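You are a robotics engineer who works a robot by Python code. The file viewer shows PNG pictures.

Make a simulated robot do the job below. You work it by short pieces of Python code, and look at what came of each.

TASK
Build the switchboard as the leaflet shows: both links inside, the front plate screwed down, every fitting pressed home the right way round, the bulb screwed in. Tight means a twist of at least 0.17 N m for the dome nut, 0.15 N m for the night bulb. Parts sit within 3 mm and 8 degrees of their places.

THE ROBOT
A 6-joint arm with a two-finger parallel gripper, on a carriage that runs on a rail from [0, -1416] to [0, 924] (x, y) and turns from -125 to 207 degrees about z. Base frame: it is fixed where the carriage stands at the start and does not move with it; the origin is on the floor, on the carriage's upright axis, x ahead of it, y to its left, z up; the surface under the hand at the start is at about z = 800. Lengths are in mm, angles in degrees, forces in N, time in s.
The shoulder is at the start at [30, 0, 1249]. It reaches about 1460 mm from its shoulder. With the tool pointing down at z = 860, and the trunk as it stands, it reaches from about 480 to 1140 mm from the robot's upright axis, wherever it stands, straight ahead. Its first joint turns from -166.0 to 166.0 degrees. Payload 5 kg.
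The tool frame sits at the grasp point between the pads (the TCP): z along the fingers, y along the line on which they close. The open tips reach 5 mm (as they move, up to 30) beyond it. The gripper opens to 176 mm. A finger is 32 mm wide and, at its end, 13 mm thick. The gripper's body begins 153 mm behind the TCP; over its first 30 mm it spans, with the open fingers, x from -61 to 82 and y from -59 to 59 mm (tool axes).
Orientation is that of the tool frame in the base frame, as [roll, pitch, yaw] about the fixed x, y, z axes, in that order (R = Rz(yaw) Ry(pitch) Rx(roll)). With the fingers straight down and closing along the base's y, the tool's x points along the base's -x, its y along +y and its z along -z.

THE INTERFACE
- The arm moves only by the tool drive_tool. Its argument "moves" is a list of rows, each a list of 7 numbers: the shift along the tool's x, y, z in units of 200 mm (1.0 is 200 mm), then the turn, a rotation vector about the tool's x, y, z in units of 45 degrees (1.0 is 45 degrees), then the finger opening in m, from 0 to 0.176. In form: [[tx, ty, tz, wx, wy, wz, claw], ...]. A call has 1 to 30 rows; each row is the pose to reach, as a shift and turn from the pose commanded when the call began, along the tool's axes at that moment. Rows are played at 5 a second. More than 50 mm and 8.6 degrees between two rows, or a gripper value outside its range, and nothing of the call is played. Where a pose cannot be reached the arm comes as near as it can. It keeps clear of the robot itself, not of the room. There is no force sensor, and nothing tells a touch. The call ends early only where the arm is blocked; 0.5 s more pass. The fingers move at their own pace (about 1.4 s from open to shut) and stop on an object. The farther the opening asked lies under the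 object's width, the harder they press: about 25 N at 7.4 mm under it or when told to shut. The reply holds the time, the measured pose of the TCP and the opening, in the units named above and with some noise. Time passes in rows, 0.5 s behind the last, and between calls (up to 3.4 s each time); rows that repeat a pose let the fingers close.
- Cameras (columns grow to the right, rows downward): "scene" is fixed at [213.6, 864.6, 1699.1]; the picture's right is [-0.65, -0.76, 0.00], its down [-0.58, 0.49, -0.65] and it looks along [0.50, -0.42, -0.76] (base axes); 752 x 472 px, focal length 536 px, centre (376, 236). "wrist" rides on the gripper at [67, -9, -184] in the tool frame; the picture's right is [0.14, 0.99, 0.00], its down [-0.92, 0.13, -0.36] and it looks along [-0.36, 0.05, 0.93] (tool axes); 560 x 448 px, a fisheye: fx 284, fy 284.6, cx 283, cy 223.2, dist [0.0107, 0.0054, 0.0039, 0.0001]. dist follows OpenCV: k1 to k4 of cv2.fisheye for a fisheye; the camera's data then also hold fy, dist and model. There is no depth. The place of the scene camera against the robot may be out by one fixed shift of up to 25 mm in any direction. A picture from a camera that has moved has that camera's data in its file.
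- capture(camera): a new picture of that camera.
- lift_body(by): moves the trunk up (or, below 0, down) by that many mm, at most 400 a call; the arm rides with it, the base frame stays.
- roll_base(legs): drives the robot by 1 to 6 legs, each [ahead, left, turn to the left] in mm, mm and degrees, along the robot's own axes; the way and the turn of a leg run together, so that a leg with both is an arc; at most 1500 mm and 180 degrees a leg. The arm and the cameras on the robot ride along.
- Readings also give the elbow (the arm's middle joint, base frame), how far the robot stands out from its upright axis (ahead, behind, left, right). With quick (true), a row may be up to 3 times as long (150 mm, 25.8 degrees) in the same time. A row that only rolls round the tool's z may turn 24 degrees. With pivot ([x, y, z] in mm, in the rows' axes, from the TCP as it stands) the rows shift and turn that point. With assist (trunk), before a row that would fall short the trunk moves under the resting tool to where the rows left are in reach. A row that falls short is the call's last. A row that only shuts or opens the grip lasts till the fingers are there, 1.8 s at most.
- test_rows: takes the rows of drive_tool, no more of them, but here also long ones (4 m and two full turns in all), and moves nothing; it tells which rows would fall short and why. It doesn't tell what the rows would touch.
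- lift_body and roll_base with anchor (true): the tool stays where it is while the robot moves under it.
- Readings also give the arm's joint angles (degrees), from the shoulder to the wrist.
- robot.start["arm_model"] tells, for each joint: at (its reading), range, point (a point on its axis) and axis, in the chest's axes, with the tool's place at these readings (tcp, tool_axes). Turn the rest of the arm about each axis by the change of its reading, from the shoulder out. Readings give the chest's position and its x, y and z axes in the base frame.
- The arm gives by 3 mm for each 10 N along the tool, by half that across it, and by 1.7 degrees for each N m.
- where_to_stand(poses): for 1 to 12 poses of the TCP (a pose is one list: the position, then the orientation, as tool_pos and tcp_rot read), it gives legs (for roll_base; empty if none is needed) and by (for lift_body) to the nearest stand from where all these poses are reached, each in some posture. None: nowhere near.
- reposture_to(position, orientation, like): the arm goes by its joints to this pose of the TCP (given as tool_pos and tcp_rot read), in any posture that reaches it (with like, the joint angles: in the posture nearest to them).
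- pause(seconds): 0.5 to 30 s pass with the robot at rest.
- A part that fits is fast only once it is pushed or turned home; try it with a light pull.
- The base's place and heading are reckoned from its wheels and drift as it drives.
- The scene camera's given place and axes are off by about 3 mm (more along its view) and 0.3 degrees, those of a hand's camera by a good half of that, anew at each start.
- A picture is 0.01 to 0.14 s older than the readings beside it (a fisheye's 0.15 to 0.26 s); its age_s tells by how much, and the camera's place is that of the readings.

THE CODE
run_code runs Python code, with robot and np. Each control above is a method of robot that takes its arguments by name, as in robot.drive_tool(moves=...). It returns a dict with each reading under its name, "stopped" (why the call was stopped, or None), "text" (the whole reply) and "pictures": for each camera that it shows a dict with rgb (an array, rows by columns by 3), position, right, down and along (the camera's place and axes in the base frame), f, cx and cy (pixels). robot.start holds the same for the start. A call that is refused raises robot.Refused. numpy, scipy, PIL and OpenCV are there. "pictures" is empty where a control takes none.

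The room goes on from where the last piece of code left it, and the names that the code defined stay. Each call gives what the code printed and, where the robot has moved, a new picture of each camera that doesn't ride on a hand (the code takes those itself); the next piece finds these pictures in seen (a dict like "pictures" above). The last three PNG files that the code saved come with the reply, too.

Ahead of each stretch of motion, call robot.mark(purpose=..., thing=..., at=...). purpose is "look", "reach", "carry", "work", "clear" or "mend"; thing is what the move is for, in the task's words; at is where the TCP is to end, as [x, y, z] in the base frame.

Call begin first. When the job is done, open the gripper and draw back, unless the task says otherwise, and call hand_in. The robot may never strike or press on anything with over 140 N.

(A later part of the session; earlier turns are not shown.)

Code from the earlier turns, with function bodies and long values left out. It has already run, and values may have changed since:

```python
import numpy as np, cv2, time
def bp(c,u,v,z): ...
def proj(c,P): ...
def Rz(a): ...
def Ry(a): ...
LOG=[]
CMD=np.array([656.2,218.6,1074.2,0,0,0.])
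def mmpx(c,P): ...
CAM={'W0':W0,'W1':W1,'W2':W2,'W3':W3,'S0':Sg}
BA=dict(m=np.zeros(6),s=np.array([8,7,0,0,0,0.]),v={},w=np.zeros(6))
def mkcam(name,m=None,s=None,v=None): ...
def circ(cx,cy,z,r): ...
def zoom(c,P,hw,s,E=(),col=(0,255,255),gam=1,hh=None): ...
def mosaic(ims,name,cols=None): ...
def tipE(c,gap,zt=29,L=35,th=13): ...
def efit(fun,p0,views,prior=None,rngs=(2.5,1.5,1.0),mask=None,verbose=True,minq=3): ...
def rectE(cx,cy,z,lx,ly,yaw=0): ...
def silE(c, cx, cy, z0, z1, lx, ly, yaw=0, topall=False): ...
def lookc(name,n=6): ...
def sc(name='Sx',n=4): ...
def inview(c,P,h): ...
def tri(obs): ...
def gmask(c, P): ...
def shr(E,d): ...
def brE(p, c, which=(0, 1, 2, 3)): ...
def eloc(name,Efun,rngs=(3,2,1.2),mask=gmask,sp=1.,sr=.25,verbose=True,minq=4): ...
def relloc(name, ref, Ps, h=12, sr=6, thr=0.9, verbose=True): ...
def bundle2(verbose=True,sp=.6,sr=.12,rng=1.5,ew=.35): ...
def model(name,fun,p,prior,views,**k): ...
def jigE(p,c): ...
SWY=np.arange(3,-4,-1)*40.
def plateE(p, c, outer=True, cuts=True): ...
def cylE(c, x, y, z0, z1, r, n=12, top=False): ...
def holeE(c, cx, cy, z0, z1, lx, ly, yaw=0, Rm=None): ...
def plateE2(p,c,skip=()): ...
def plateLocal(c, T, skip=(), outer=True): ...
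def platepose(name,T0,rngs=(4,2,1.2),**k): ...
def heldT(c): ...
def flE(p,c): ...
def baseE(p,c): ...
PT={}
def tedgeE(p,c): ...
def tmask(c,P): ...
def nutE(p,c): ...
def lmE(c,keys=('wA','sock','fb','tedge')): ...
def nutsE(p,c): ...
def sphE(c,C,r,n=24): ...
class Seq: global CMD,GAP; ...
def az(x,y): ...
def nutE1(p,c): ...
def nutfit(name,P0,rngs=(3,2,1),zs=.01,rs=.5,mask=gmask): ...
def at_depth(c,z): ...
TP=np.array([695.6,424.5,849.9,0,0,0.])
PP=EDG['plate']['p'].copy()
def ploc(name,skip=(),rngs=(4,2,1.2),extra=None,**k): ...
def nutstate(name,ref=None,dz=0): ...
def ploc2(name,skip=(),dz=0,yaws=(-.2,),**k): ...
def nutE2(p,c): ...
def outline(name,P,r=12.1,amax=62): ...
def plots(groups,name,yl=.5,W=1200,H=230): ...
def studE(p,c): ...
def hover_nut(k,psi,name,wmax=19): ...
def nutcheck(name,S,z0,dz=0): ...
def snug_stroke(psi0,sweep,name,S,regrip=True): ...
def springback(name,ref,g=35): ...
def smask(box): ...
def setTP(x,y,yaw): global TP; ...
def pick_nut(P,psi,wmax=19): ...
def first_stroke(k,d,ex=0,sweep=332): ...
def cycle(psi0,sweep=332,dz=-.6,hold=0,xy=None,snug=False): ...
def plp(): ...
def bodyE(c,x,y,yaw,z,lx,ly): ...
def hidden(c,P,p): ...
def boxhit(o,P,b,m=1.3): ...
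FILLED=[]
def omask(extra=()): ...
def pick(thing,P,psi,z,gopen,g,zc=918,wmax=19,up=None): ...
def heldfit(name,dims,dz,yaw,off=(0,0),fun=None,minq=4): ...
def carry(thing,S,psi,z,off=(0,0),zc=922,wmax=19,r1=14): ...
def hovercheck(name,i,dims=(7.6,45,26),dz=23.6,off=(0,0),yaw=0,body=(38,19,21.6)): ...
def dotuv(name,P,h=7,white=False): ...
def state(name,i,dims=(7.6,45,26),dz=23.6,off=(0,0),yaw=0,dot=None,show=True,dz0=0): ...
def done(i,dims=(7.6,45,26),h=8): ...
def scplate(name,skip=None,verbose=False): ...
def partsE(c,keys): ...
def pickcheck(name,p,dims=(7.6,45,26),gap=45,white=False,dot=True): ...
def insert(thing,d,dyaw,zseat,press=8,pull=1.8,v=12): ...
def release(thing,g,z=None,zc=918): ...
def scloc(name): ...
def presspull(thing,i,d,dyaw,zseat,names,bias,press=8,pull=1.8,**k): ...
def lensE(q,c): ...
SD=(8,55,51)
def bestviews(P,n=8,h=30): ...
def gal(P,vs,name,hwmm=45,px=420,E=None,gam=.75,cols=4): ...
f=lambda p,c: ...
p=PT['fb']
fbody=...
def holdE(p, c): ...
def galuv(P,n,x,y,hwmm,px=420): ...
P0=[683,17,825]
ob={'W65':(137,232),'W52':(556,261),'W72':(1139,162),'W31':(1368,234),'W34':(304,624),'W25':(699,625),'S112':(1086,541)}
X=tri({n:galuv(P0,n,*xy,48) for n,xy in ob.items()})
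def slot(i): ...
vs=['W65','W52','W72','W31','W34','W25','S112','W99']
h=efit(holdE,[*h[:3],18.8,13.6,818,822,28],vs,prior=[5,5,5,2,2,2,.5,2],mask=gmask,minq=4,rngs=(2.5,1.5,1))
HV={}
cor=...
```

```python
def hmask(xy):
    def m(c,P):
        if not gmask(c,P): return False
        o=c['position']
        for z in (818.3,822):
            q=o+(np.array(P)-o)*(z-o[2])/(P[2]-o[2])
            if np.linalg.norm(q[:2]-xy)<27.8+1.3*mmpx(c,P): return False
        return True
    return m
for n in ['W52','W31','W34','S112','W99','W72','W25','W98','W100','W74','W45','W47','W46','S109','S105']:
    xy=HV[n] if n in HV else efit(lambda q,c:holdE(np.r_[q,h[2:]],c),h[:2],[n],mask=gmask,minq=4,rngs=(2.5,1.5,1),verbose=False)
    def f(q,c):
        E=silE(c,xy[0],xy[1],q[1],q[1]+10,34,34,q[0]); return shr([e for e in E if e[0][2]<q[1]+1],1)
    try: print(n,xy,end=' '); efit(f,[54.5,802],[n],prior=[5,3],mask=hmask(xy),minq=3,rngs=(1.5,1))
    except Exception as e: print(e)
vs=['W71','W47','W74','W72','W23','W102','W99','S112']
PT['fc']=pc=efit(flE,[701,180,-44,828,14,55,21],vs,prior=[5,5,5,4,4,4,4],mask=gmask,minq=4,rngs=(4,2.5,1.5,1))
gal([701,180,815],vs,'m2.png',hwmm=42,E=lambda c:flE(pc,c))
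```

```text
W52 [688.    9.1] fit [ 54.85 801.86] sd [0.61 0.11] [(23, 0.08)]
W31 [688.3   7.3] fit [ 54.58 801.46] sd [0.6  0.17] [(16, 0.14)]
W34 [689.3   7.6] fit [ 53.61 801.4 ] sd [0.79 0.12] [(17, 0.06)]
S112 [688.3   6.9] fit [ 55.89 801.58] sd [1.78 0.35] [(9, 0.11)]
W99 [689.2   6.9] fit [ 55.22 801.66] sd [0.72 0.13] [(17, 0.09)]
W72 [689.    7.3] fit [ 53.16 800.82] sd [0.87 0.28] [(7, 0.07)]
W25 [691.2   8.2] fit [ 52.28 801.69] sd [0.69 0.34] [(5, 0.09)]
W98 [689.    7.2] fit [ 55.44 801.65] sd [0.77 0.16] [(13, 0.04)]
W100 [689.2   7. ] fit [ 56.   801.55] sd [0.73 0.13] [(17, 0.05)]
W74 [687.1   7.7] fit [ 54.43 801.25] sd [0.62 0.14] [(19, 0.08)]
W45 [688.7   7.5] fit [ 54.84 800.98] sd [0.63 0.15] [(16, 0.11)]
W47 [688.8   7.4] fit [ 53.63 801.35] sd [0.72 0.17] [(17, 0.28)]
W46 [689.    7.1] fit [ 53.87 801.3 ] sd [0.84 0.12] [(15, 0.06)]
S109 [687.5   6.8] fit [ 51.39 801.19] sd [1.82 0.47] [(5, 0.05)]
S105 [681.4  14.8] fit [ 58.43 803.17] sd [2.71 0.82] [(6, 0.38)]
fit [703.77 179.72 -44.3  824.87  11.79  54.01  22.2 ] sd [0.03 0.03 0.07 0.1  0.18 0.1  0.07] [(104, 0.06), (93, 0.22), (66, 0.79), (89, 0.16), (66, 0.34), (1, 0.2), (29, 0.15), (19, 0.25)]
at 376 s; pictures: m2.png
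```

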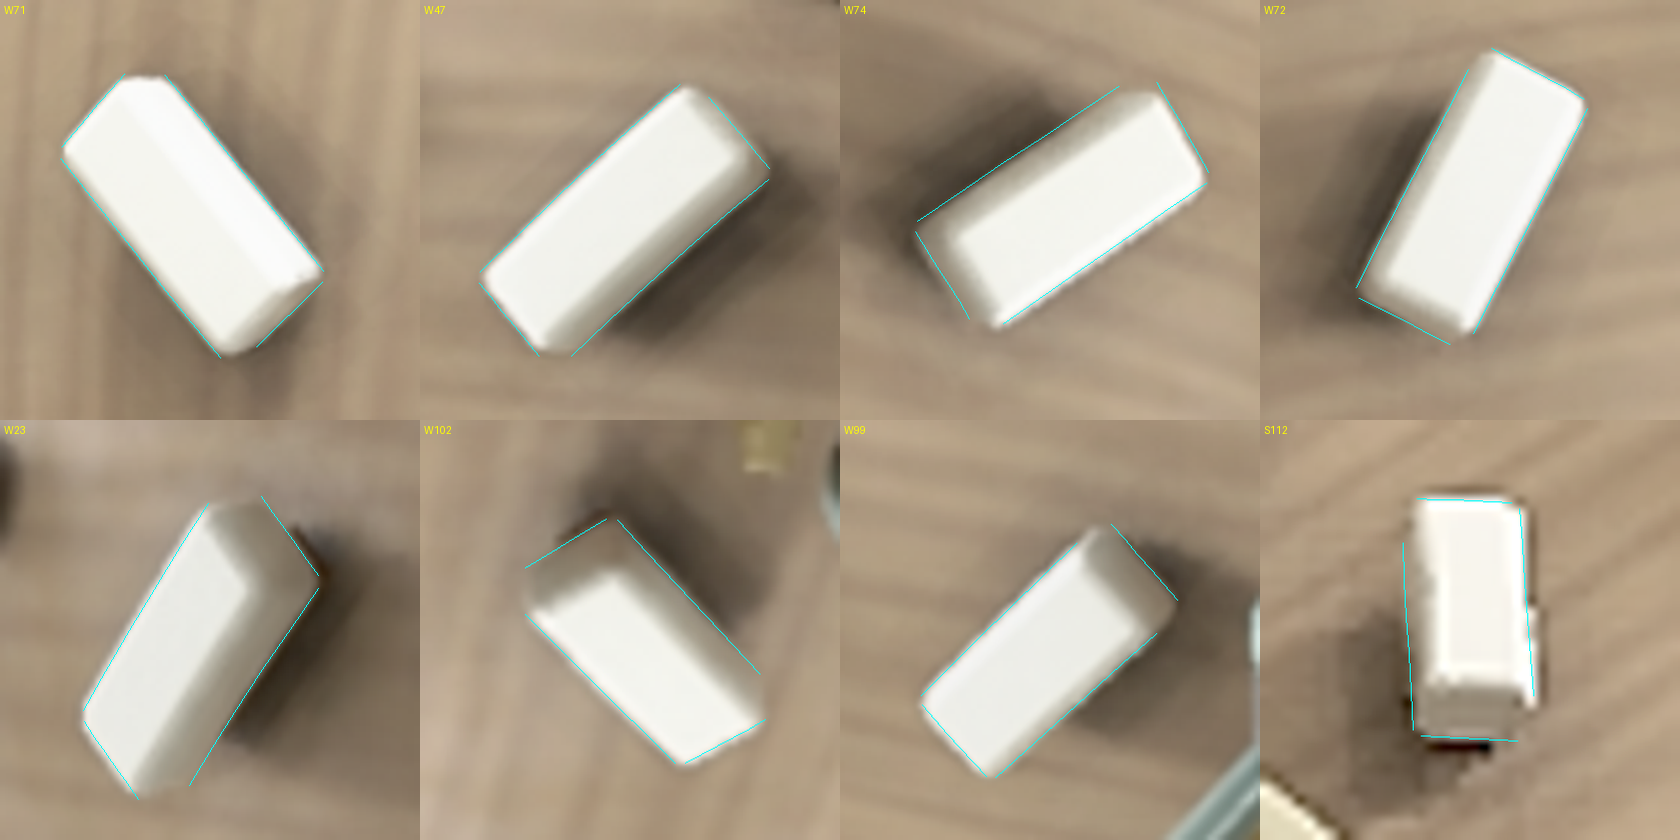

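```python
release('socket',64); done(8,SD)
p=PT['fb'].copy(); p[0]=809.3; FD=(12.4,62,31.8)
pick('fuse base',p,p[2]-90,851,74,53,zc=918)
c=lookc('W113'); f=lambda p,c: flE(p[:7],c)+shr(rectE(p[0],p[1],p[3],p[7],p[8],p[2]),1)
q=efit(f,[*p[:3],830,*FD,45.2,14.2],['W113'],prior=[5,5,5,.05,.05,.05,.05,.3,.3],minq=4)
print('held',c['toolR'].T@(np.r_[q[:2],q[3]]-c['toolp']),q[2]-CMD[3])
mosaic([zoom('W113',[p[0],p[1],828],65,6,f(q,c)+tipE(c,62,29.5),gam=.8),zoom('W113',[p[0],p[1],828],200,2)],'m.png')
sc('S113',4); print(scplate('S113'))
```

```text
rows 12 t 380.1 cmd [809.3 187.3 851.  -59.9   0.    0. ] err [-0.3 -1.1  0.8] rot err [-0.   0.1 -0.2] gap 61.9 J [15.9, 43.5, 0.0, 97.5, 0.0, 39.1, 43.9] chest z 1080.9
fit [808.41 187.84  30.67 829.98  12.42  61.93  31.78  45.01  14.39] sd [0.04 0.03 0.08 0.05 0.05 0.05 0.04 0.17 0.06] [(219, 0.21)]
held [ 0.9 -0.5 21. ] 90.59209784106804
[695.4 423.5   0.1]
at 380 s; pictures: scene, m.png
```

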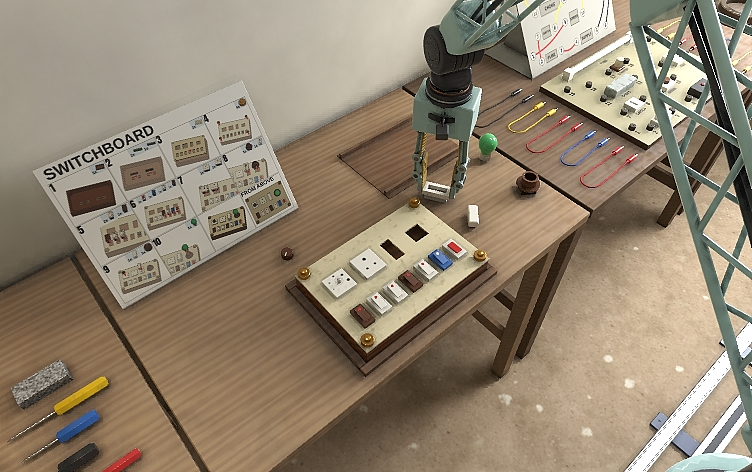

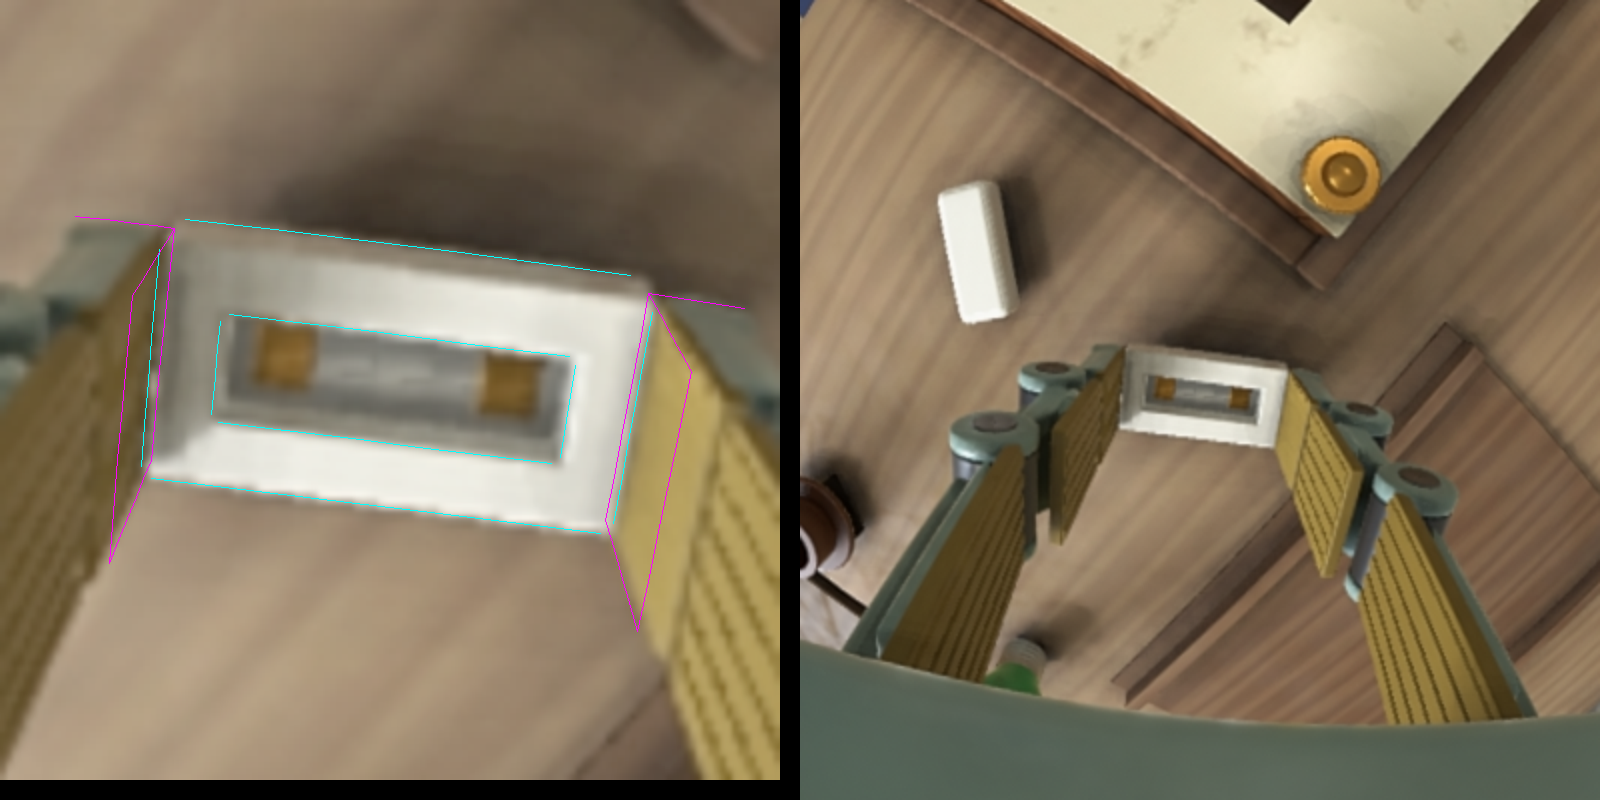

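```python
carry('fuse base',slot(9),-90.1,906,off=(.5,0),zc=936)
c,q=hovercheck('W114',9,dims=FD,off=(.9,0),dz=21,body=(49,21,17.6))
q2=efit(lambda u,c:shr(rectE(u[0],u[1],q[3],45.2,14.2,u[2]),1),q[:3],['W114'],minq=4); print('by the slot: to go',slot(9)-q2[:2])
```

```text
rows 13 t 383.0 cmd [730.2 395.3 906.  -90.1   0.    0. ] err [-0.3 -0.5 -0.1] rot err [-0.  -0.1 -0.1] gap 61.9 J [1.3, 33.3, 0.0, 111.8, -0.1, 34.9, 88.7] chest z 1080.9
W114 225 edge pts, med 0.11 corr [-0.33 -0.9   0.38 -0.14 -0.15  0.05]
fit [729.91 395.34   0.31 885.36  12.41  61.9   31.86] sd [0.05 0.03 0.09 0.05 0.05 0.04 0.04] [(137, 0.2)]
held [ 1.  -0.1 21. ] to go [0.3 0.5] dyaw -0.10788616823423397 top above plate 35.4603716848228
fit [729.95 395.11   0.37] sd [0.07 0.03 0.13] [(87, 0.17)]
by the slot: to go [0.3 0.7]
at 383 s; pictures: scene, m.png
```

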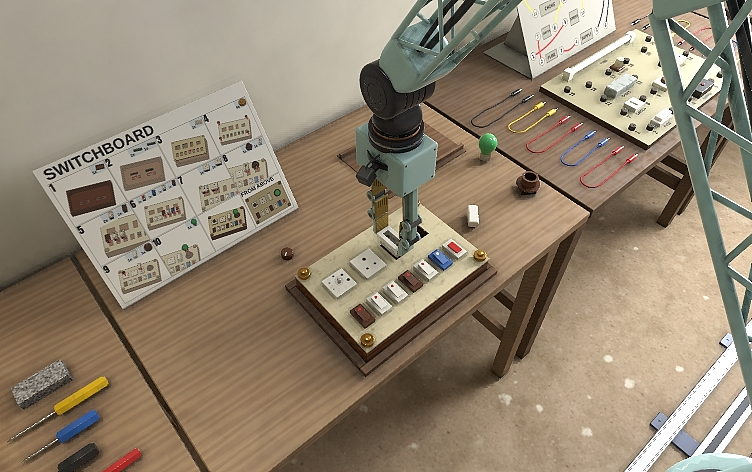

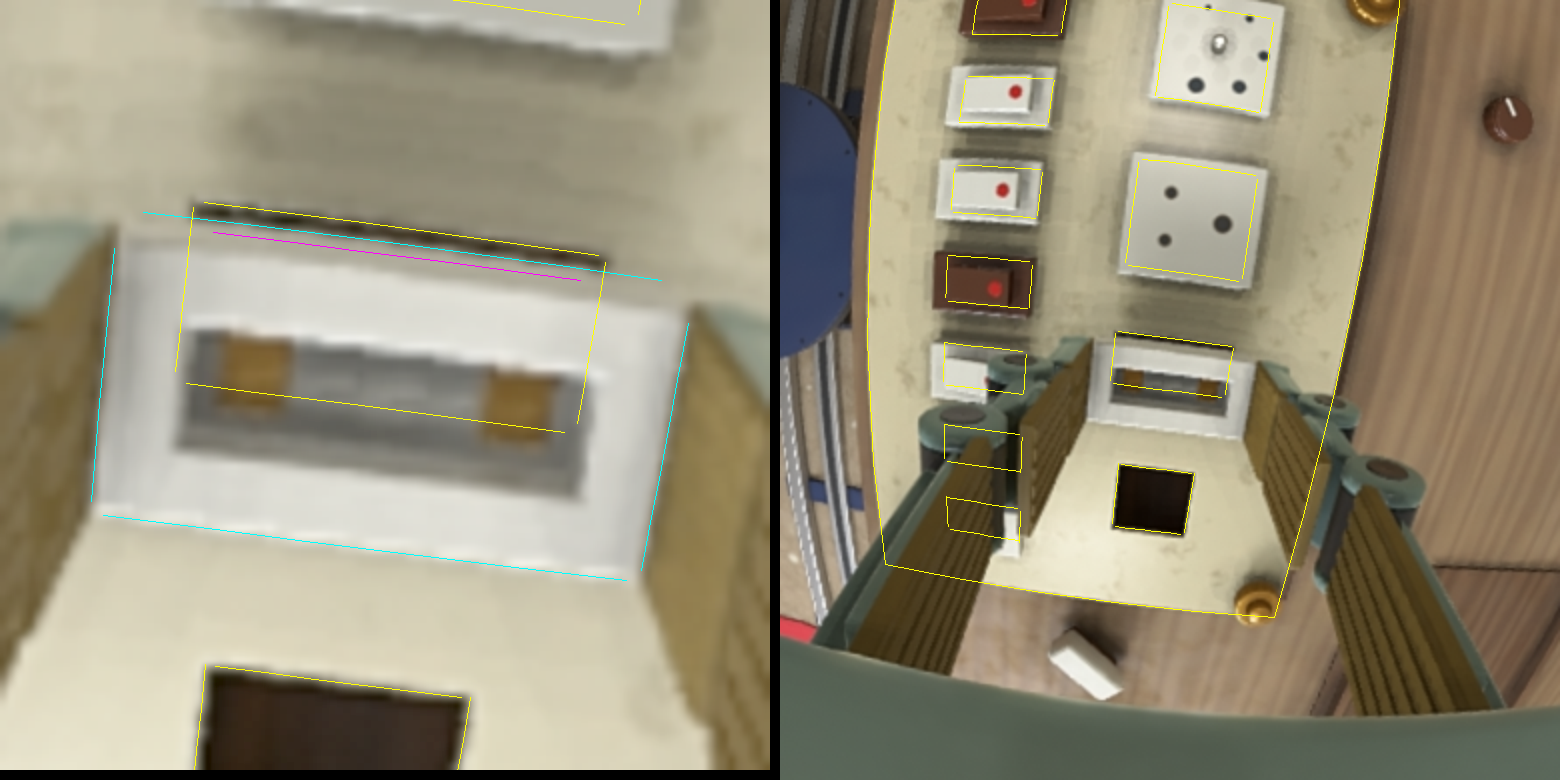

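```python
presspull('fuse base',9,(.3,.6),-.1,883.5,('W115','W116'),0,pull=1.8,dims=FD)
```

```text
rows 8 t 384.7 cmd [730.5 395.9 875.5 -90.2   0.    0. ] err [-0.1 -1.9 10.2] rot err [ 0.  0. -0.] gap 61.9 J [1.2, 34.9, 0.0, 112.2, 0.0, 33.0, 88.7] chest z 1080.1
W115 232 edge pts, med 0.09 corr [-0.48 -0.91  8.88 -0.13 -0.16  0.18]
tool [730.1 395.  884.4] cmd z 875.5 give 8.880303016881953
W116 233 edge pts, med 0.10 corr [-0.5  -0.93 -1.8  -0.11 -0.16  0.18]
tool [730.  395.  884.4] cmd z 886.1803030168819 give -1.8015579033428821
rose under pull by -0.00 of 1.8
at 386 s; pictures: scene, m.png
```

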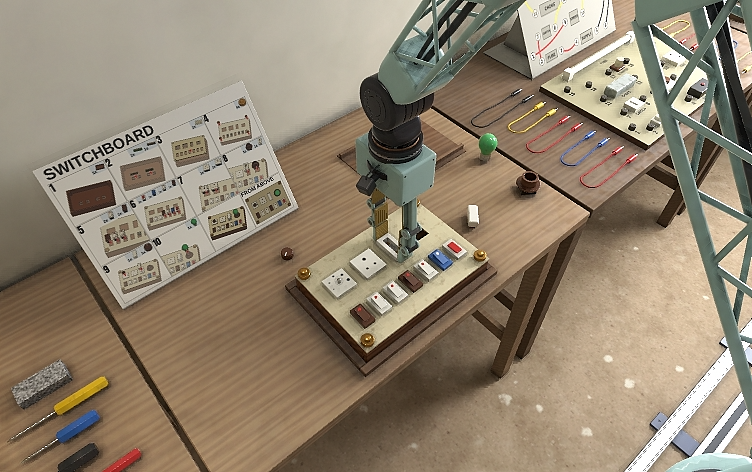

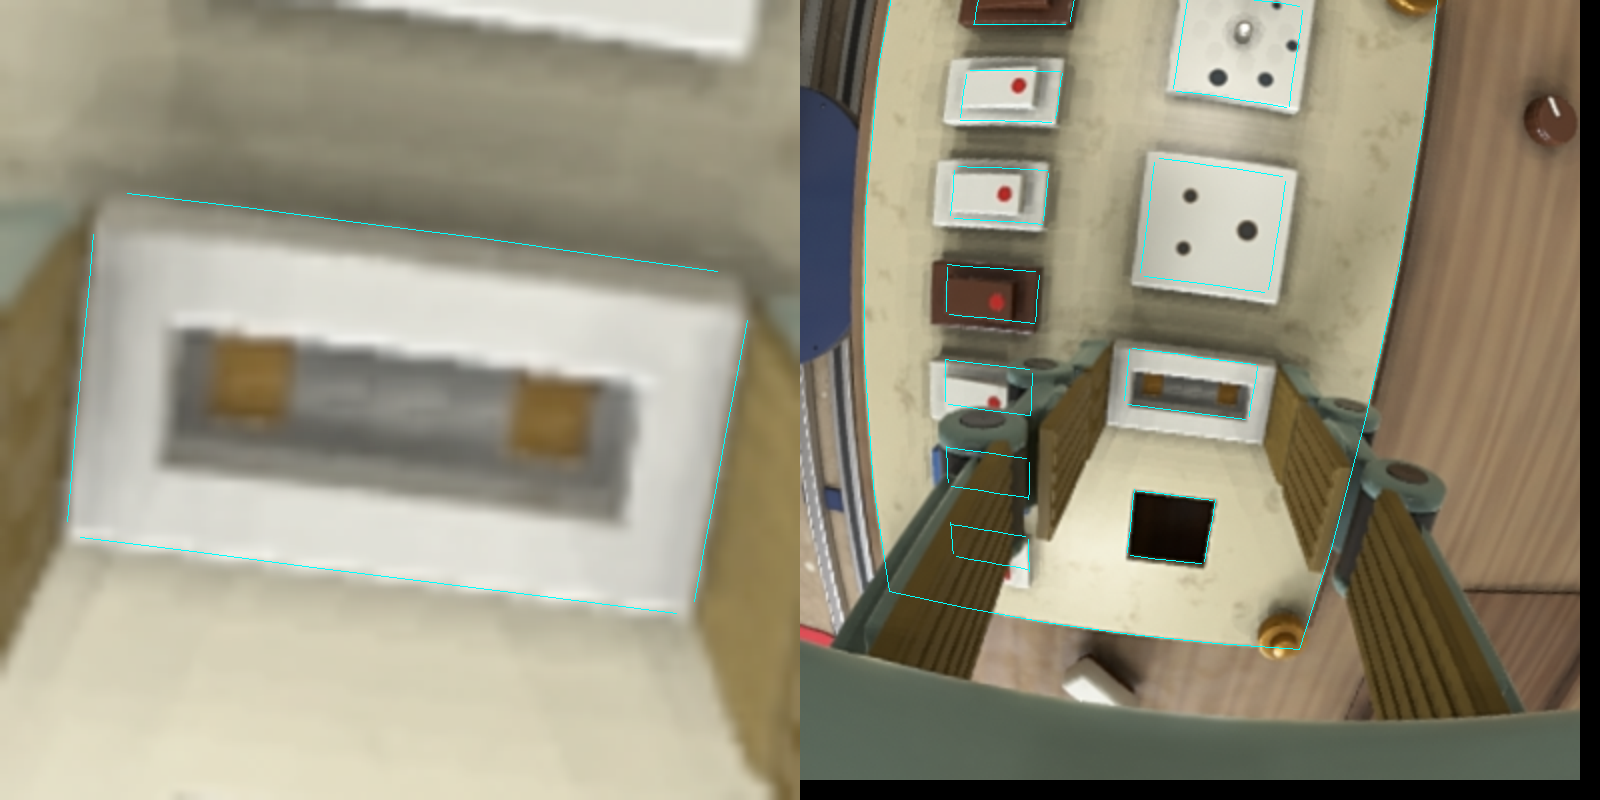

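```python
release('fuse base',71); done(9,FD)
h=PT['hold']
pick('lamp holder',h,-125.5,854.5,52,28.5,zc=918)
c=lookc('W117')
q=efit(lambda u,c:holdE(np.r_[u,h[2:]],c),h[:2],['W117'],minq=4,rngs=(2.5,1.5,1))
print('held',c['toolR'].T@(np.r_[q[:2],h[2]]-c['toolp']))
mosaic([zoom('W117',[h[0],h[1],835],65,6,holdE(np.r_[q,h[2:]],c)+tipE(c,38,29.5),gam=.7),zoom('W117',[h[0],h[1],828],200,2)],'m.png')
sc('S117',12); print(scplate('S117'))
def bodyyaw(n,xy,y0,z0,zf):
    def f(q,c):
        E=silE(c,xy[0],xy[1],q[1],q[1]+10,34,34,q[0]); return shr([e for e in E if e[0][2]<q[1]+1],1)
    q=efit(f,[y0,z0],[n],prior=[5,3],mask=hmask(xy) if zf is None else None,minq=3,rngs=(1.5,1)); return f(q,CAM[n])
E=bodyyaw('S117',q,54.5,801.5,None)
mosaic([zoom('S117',[*q,820],24,16,E,gam=.6),zoom('S112',[*q,820],24,16,E,gam=.6)],'m2.png')
```

```text
rows 15 t 389.6 cmd [ 688.9    7.3  854.5 -125.5    0.     0. ] err [-2.2 -0.7  2.4] rot err [ 0.  -0.3 -0.2] gap 38.2 J [31.5, 40.8, 0.0, 103.2, 0.1, 35.8, 93.9] chest z 1081.4
fit [689.62   7.94] sd [0.05 0.05] [(87, 0.31)]
held [ 1.   0.2 11.3]
[695.4 423.5   0.1]
fit [ 57.3  800.94] sd [1.81 0.35] [(9, 0.1)]
at 390 s; pictures: scene, m.png, m2.png
```

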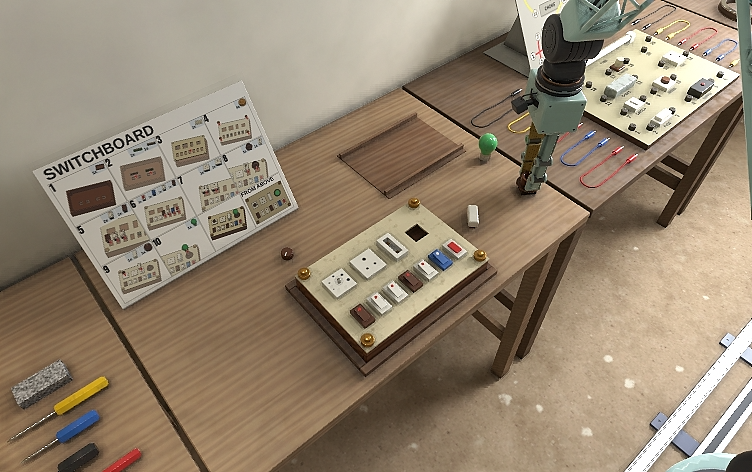

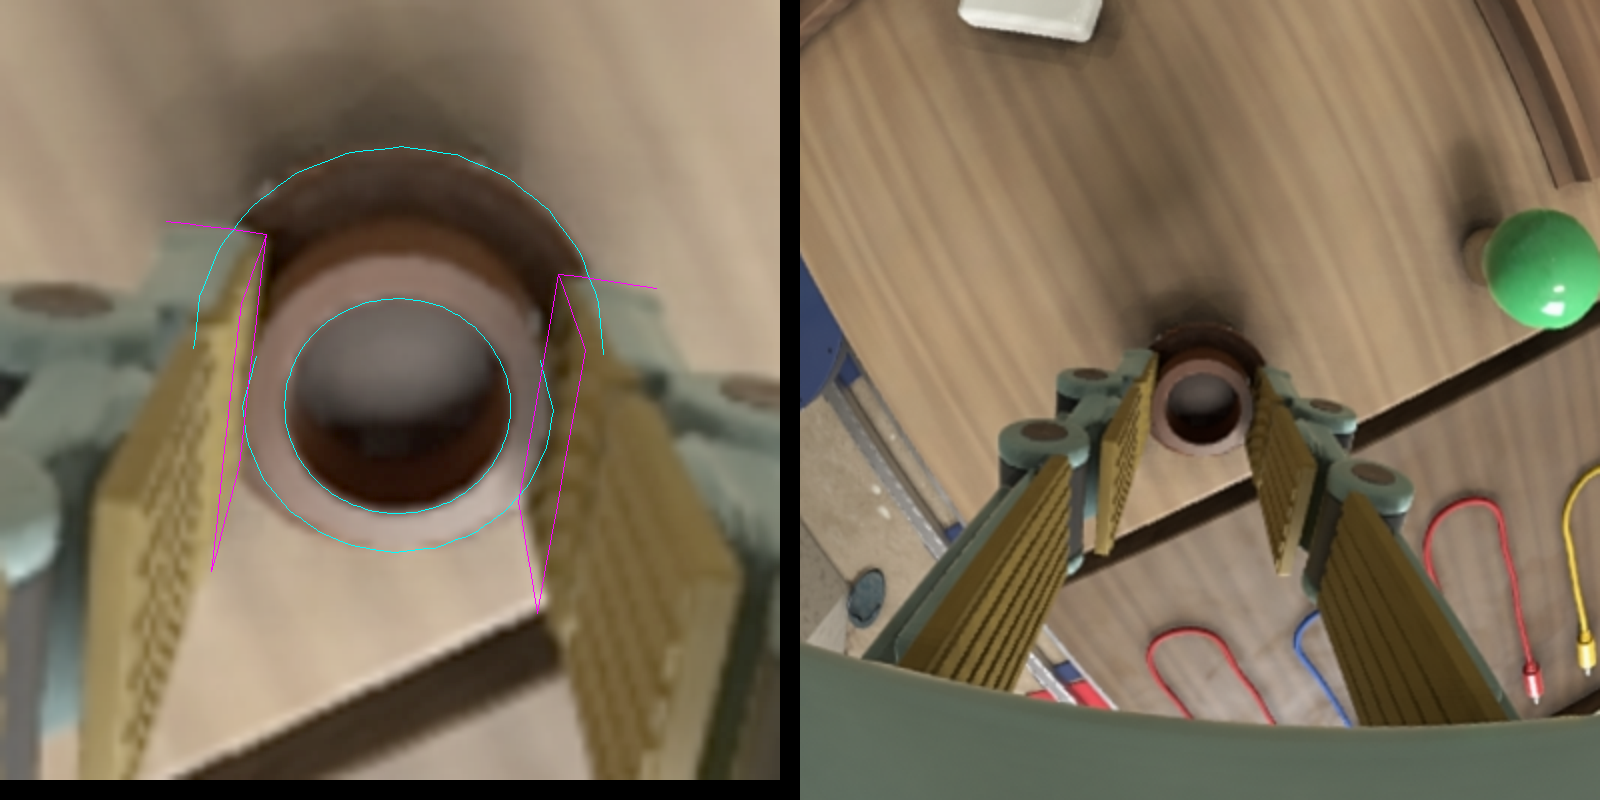

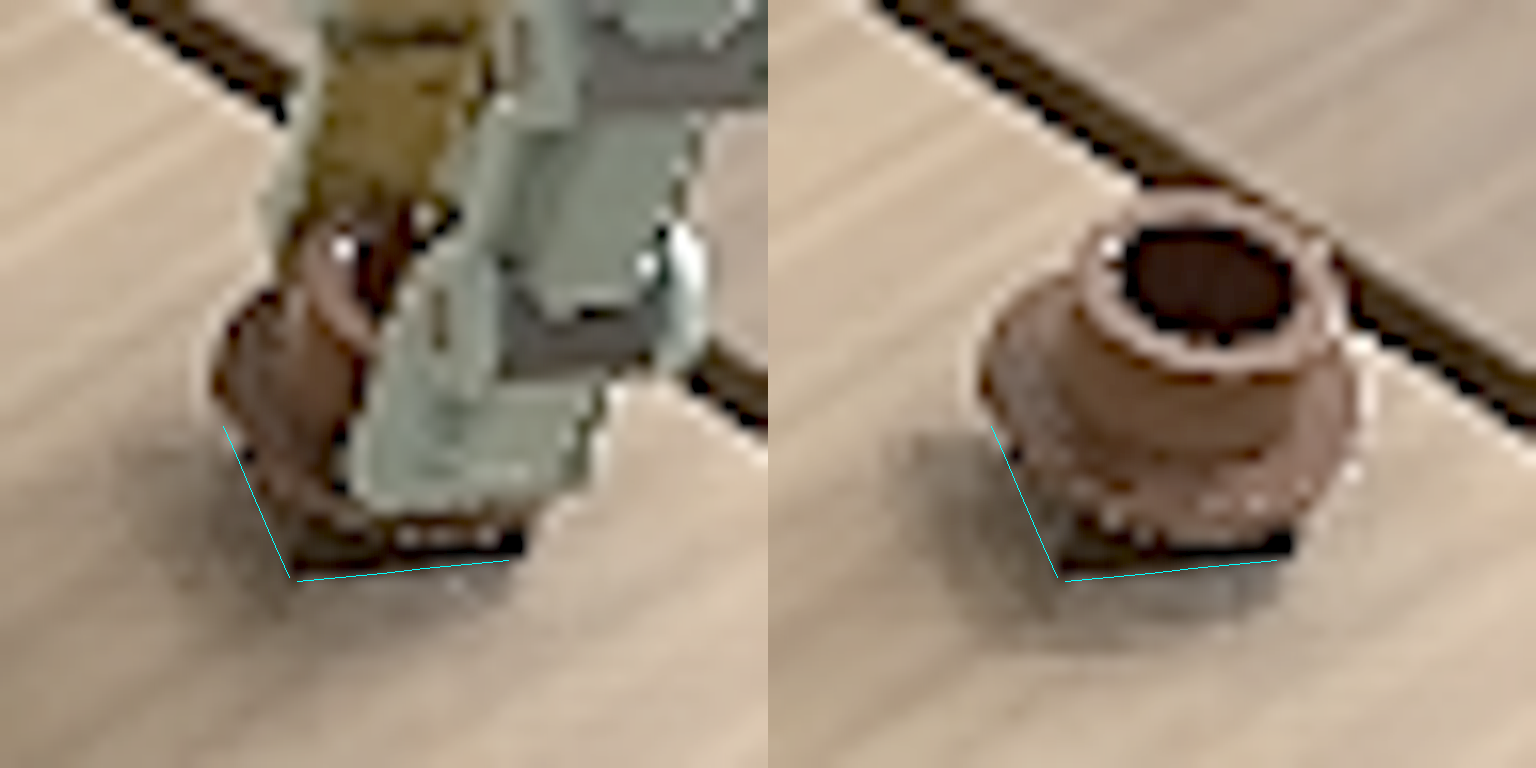

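```python
carry('lamp holder',slot(10),-89.8,911.5,off=(.3,0),zc=928)
c=lookc('W118'); P=c['toolp']+c['toolR']@[.5,0,13]
def ploc3(name,i,extra,dz=0):
    # plate outline and the fitted parts' outlines
    def E(c):
        L=plateLocal(c,TP,tuple(FILLED)+((i,) if i is not None else ()))
        return L
    BA['v'][name]=np.array([0,0,dz,0,0,0.])
    return eloc(name,E,rngs=(4,2.5,1.5,1.2),mask=omask(extra),sp=np.array([1,1,10]),sr=np.array([.25,.25,1.5]),minq=8)
c=ploc3('W118',10,[(P[0],P[1],0,P[2]-25,P[2],56,56)])
ims=[]
for dz in (11.3,13.5):
    P=c['toolp']+c['toolR']@[.5,0,dz]; hh=h.copy(); hh[[2,5,6]]+=P[2]-h[2]
    q=efit(lambda u,c:holdE(np.r_[u,hh[2:]],c),P[:2],['W118'],minq=4,rngs=(2.5,1.5,1))
    print(dz,'held',c['toolR'].T@(np.r_[q[:2],hh[2]]-c['toolp']),'to go',slot(10)-q)
E=[(a,b,(255,255,0)) for a,b in plateLocal(c,TP)]
mosaic([zoom('W118',[*q,880],65,6,holdE(np.r_[q,hh[2:]],c)+E,gam=.7),zoom('W118',[*q,880],195,2,E)],'m.png')
sc('S118',12); s=scloc('S118')
E=silE(s,q[0],q[1],hh[2]-41.7,hh[2]-30,34,34,.2); E=[e for e in E if e[0][2]<hh[2]-41]
mosaic([zoom('S118',[*q,865],26,15,E+holdE(np.r_[q,hh[2:]],s)+[(a,b,(255,255,0)) for a,b in plateLocal(s,TP,tuple(FILLED))],gam=.6),zoom('S118',[*q,865],26,15,gam=.6)],'m2.png')
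```

```text
rows 13 t 392.7 cmd [730.6 327.5 911.5 -89.8   0.    0. ] err [-1.1 -1.9 -0.4] rot err [-0.2  0.2 -0.2] gap 28.6 J [6.7, 33.3, 0.0, 110.8, -0.2, 36.0, 83.3] chest z 1081.3
W118 221 edge pts, med 0.08 corr [-0.03 -0.41 -0.3  -0.22 -0.01 -0.08]
fit [730.04 326.86] sd [0.06 0.12] [(33, 0.4)]
11.3 held [-0.2 -0.5 11.3] to go [0.5 1. ]
fit [731.08 327.22] sd [0.07 0.1 ] [(37, 0.41)]
13.5 held [ 0.2  0.5 13.5] to go [-0.5  0.6]
at 393 s; pictures: scene, m.png, m2.png
```

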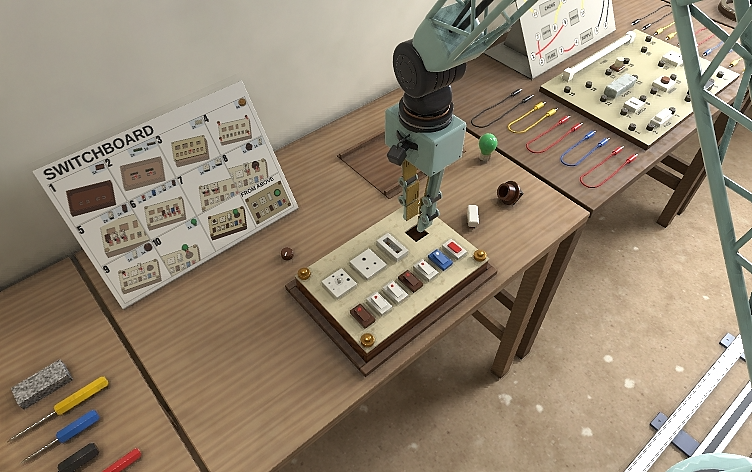

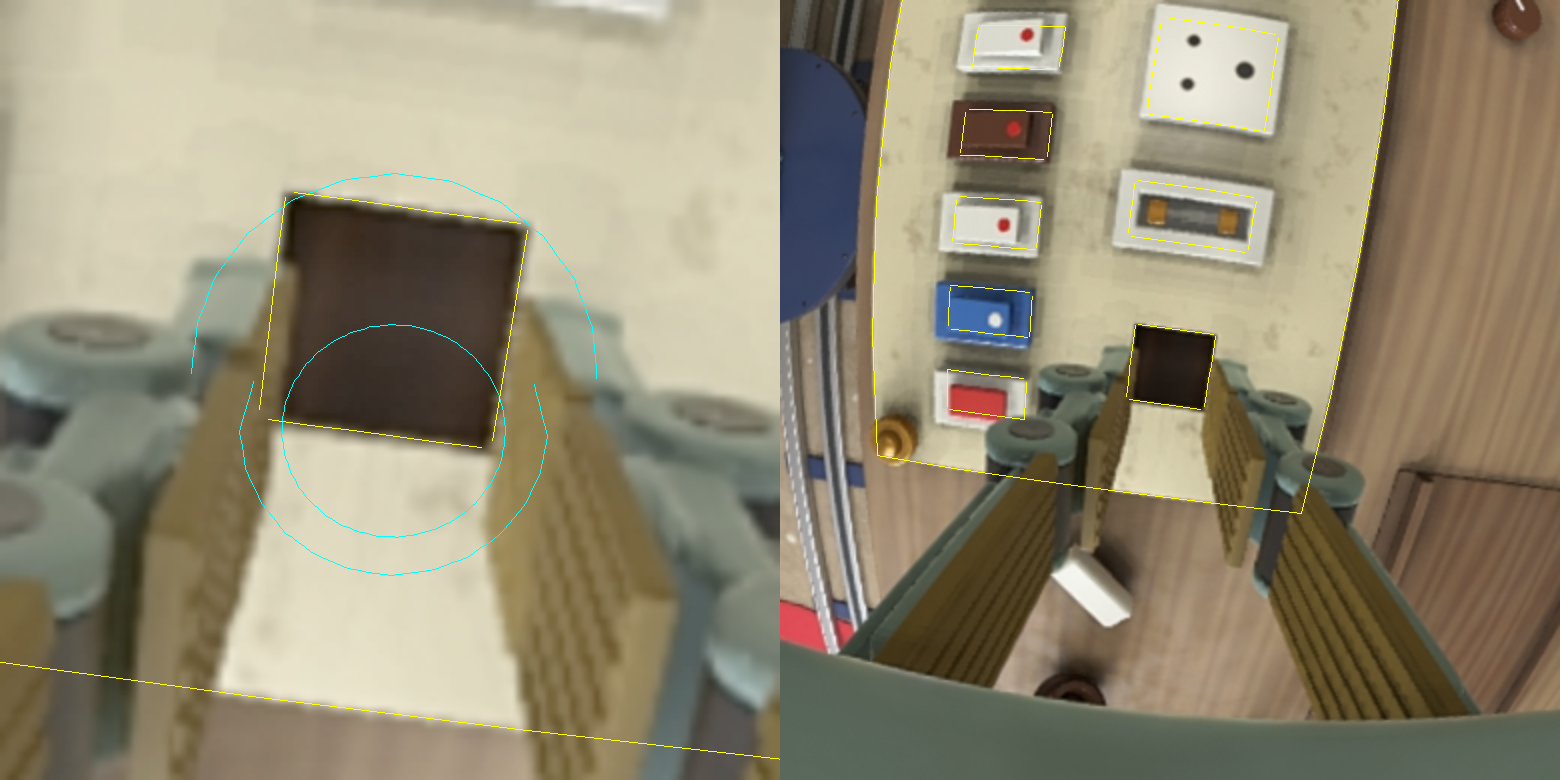

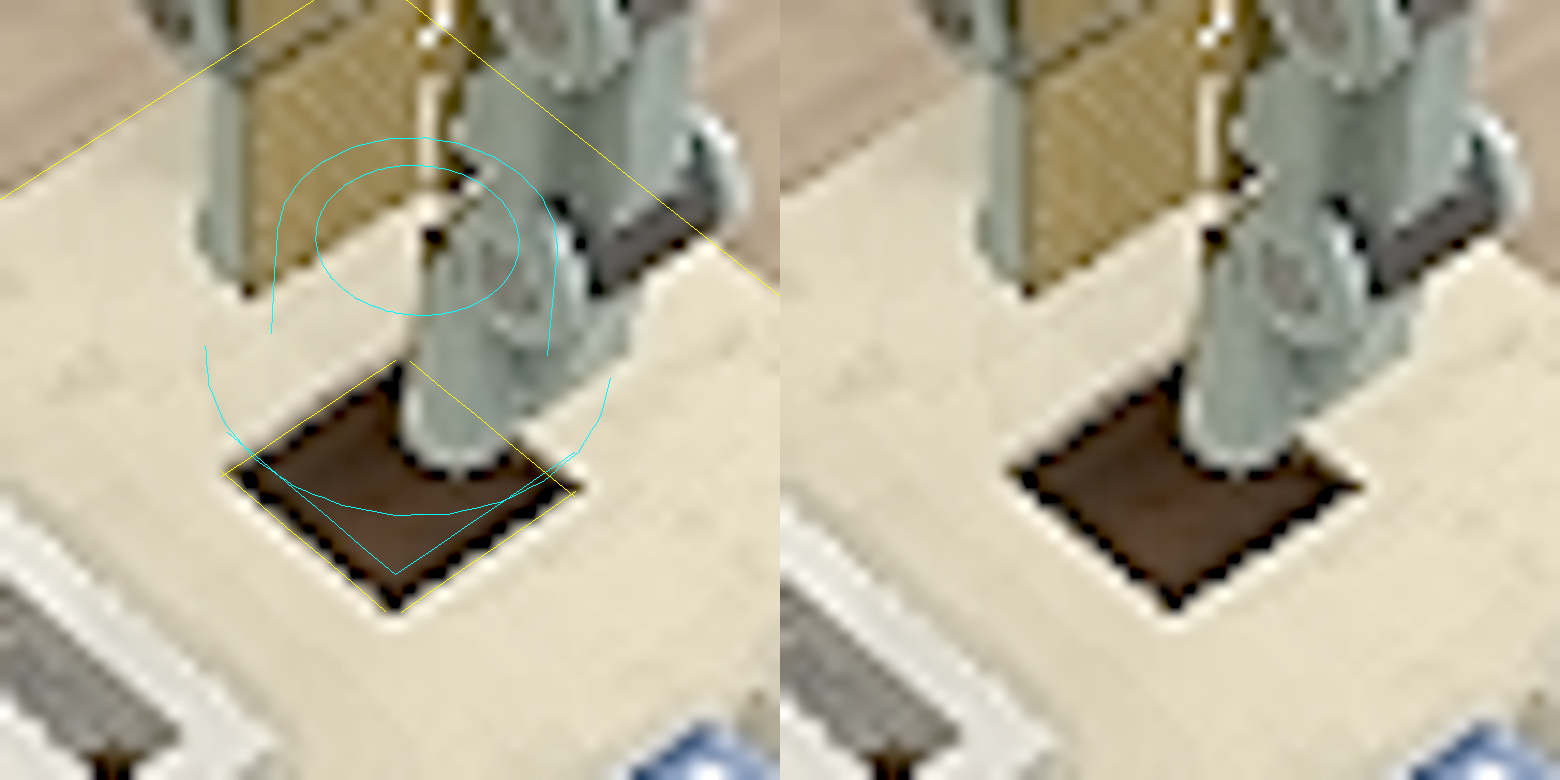

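```python
CAM['S118']=mkcam('S118'); s=CAM['S118']
print(bp(s,509,193,820))
P=bp(s,509,193,820)
mosaic([zoom('S118',P,26,16,gam=.6),zoom('W118',P,52,8,gam=.6)],'m.png')
for l in LOG[-3:]: print(l[0],l[1],l[2]['finger_gap'],l[2]['text'][:600])
sc('S118b',4); print(np.abs(CAM['S118b']['rgb'].astype(float)-s['rgb'])[170:215,490:530].max())
```

```text
[696.3  64.7 820. ]
[730.5 395.9 886.2 -90.2   0.    0. ] 71 70.6 clock: 386.3
tool_pos: [730.5, 394.2, 885.5]
tcp_rot: [-180.0, 0.0, 89.8]
finger_gap: 70.6
joint angles: [1.2, 34.7, 0.0, 112.3, 0.1, 33.1, 88.6]
elbow: [437.5, 400.9, 1588.9]
joints allow a turn about the tool's z of: [80.0, -260.0]
trunk travel left (down, up): [-46.0, 304.0]
robot x, y, heading: [0.4, 411.0, -0.1]
stands out: [795.0, 247.0, 743.0, 2057.0]
chest position: [-0.7, 412.5, 1081.3]
chest axes: [[1.0, -0.0028, 0.0], [0.0028, 1.0, 0.0], [0.0, 0.0, 1.0]]
[ 688.9    7.3  854.5 -125.5    0.     0. ] 28.5 38.2 clock: 389.6
tool_pos: [686.7, 6.6, 856.9]
tcp_rot: [179.8, -0.2, 54.3]
finger_gap: 38.2
joint angles: [31.5, 40.8, 0.0, 103.2, 0.1, 35.8, 93.9]
elbow: [421.3, 169.9, 1543.0]
joints allow a turn about the tool's z of: [70.0, -260.0]
trunk travel left (down, up): [-46.0, 304.0]
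robot x, y, heading: [0.4, 411.0, -0.1]
stands out: [760.0, 247.0, 743.0, 2057.0]
chest position: [-0.8, 412.5, 1081.4]
chest axes: [[1.0, -0.0028, 0.0001], [0.0028, 1.0, 0.0], [-0.0001, 0.0, 1.0]]
[730.6 327.5 911.5 -89.8   0.    0. ] 28.5 28.6 clock: 392.7
tool_pos: [729.5, 325.6, 911.1]
tcp_rot: [-179.8, 0.2, 90.0]
finger_gap: 28.6
joint angles: [6.7, 33.3, 0.0, 110.8, -0.2, 36.0, 83.3]
elbow: [421.6, 365.1, 1599.2]
joints allow a turn about the tool's z of: [90.0, -250.0]
trunk travel left (down, up): [-46.0, 304.0]
robot x, y, heading: [0.4, 411.0, -0.1]
stands out: [793.0, 247.0, 743.0, 2057.0]
chest position: [-0.7, 412.5, 1081.3]
chest axes: [[1.0, -0.0028, -0.0001], [0.0028, 1.0, 0.0], [0.0001, 0.0, 1.0]]
2.0
at 393 s; pictures: m.png
```

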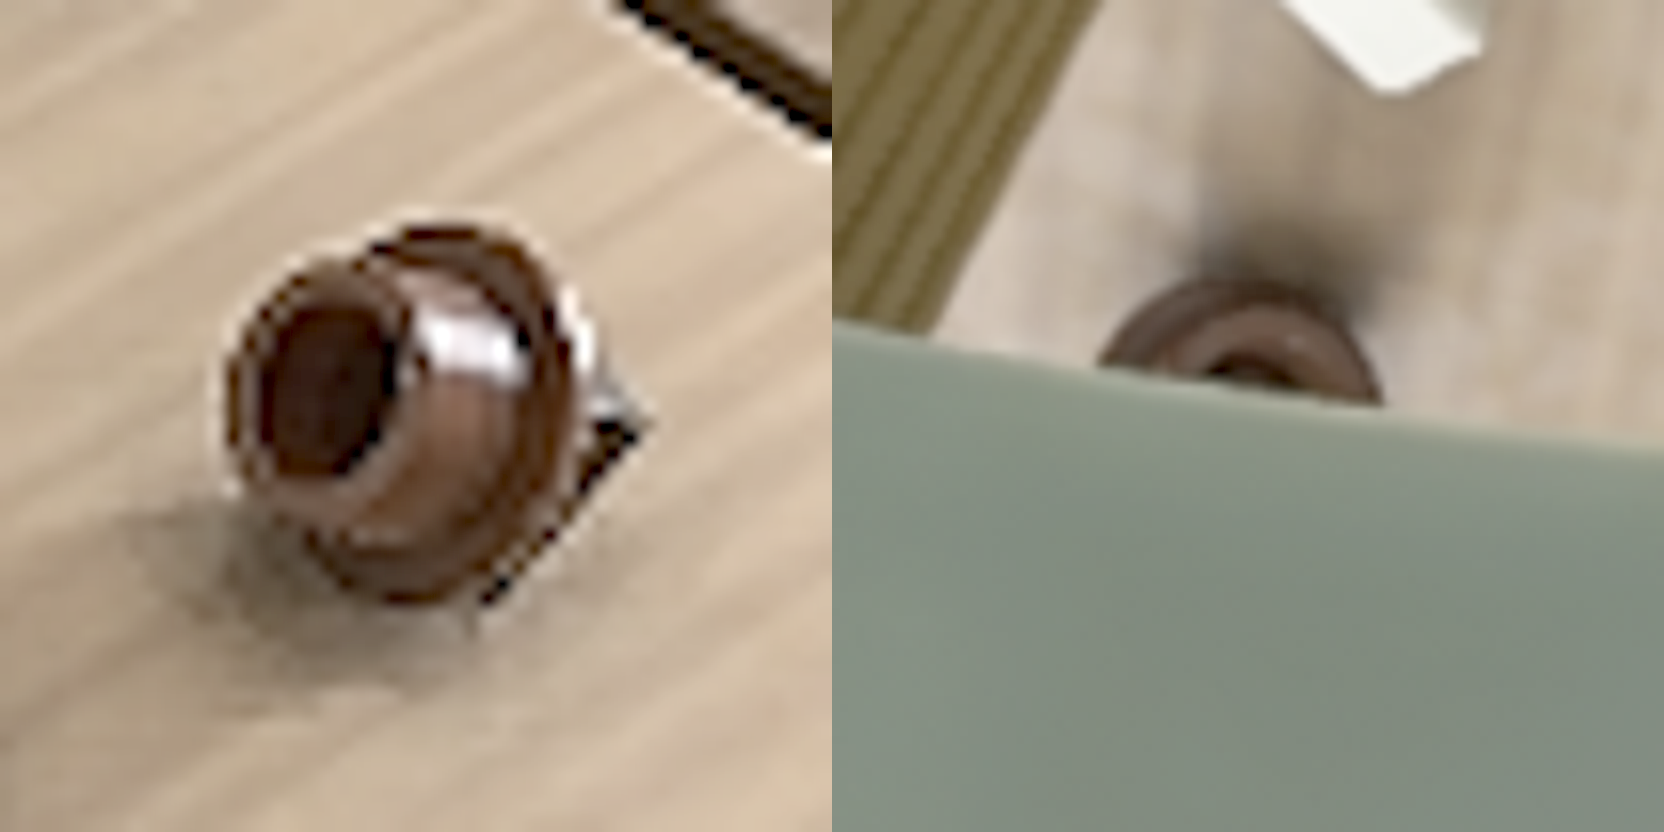

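```python
def arc(c,xy,z,r,a0,a1,n=10):
    d=c['position'][:2]-xy; t=np.arctan2(d[1],d[0])+np.radians(np.linspace(a0,a1,n+1)); P=np.c_[xy[0]+r*np.cos(t),xy[1]+r*np.sin(t),np.full(n+1,z)]; return list(zip(P[:-1],P[1:]))
ims=[]
for n in ['W52','W72','W31','W34']:
    xy=HV[n]; f=lambda q,c: arc(c,xy,q[0],18.9,-60,60)
    q=efit(f,[824],[n],minq=2,rngs=(2.5,1.5,1))
    ims.append(zoom(n,[*xy,828],36,10,f(q,CAM[n])+[(a,b,(255,0,255)) for a,b in circ(*xy,q[0],27.8)],gam=.55))
mosaic(ims,'m2.png',2)
def hframe(p):
    # x,y,z of the flange's underside centre, azimuth, tilt, roll
    R=Rz(p[3])@Ry(p[4])@Rz(p[5]); return np.array(p[:3]),R
def holdT(p,c,body=True,ft=5.5):
    o,R=hframe(p); cl={'position':R.T@(c['position']-o)}
    E=circ(0,0,24.9,13.7)+cylE(cl,0,0,ft,24.9,18.9)[12:]+cylE(cl,0,0,0,ft,27.8)[:12]
    ca=np.degrees(np.arctan2(np.hypot(*cl['position'][:2]),cl['position'][2]))
    E+=arc(cl,np.zeros(2),ft,27.8,90,125,4)+arc(cl,np.zeros(2),ft,27.8,-125,-90,4)
    if body: E+=[e for e in shr(silE(cl,0,0,-17.5,-7,33.5,33.5,0),1) if e[0][2]<-17]
    return [(o+R@a,o+R@b) for a,b in E]
s=CAM['S118']; C=bp(s,*galuv(P,'S118',440,415,26*mmpx(s,P),832),824); print(C)
T=C+0; best=[]
for azm in range(60,130,10):
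    p=np.r_[C,azm,58,0]; o,R=hframe(p); print(azm,proj(s,o+R@[0,0,24.9]),galuv(P,'S118',328,388,26*mmpx(s,P),832))
```

```text
fit [824.15] sd [0.19] [(5, 0.07)]
fit [823.45] sd [0.31] [(6, 0.17)]
fit [822.03] sd [0.24] [(8, 0.29)]
fit [823.41] sd [0.2] [(10, 0.23)]
[693.9  65.2 824. ]
60 [502.2 189.5] [503.  190.8]
70 [502.9 190.6] [503.  190.8]
80 [503.8 191.7] [503.  190.8]
90 [504.9 192.6] [503.  190.8]
100 [506.3 193.4] [503.  190.8]
110 [507.8 194.1] [503.  190.8]
120 [509.4 194.5] [503.  190.8]
at 393 s; pictures: m2.png
```

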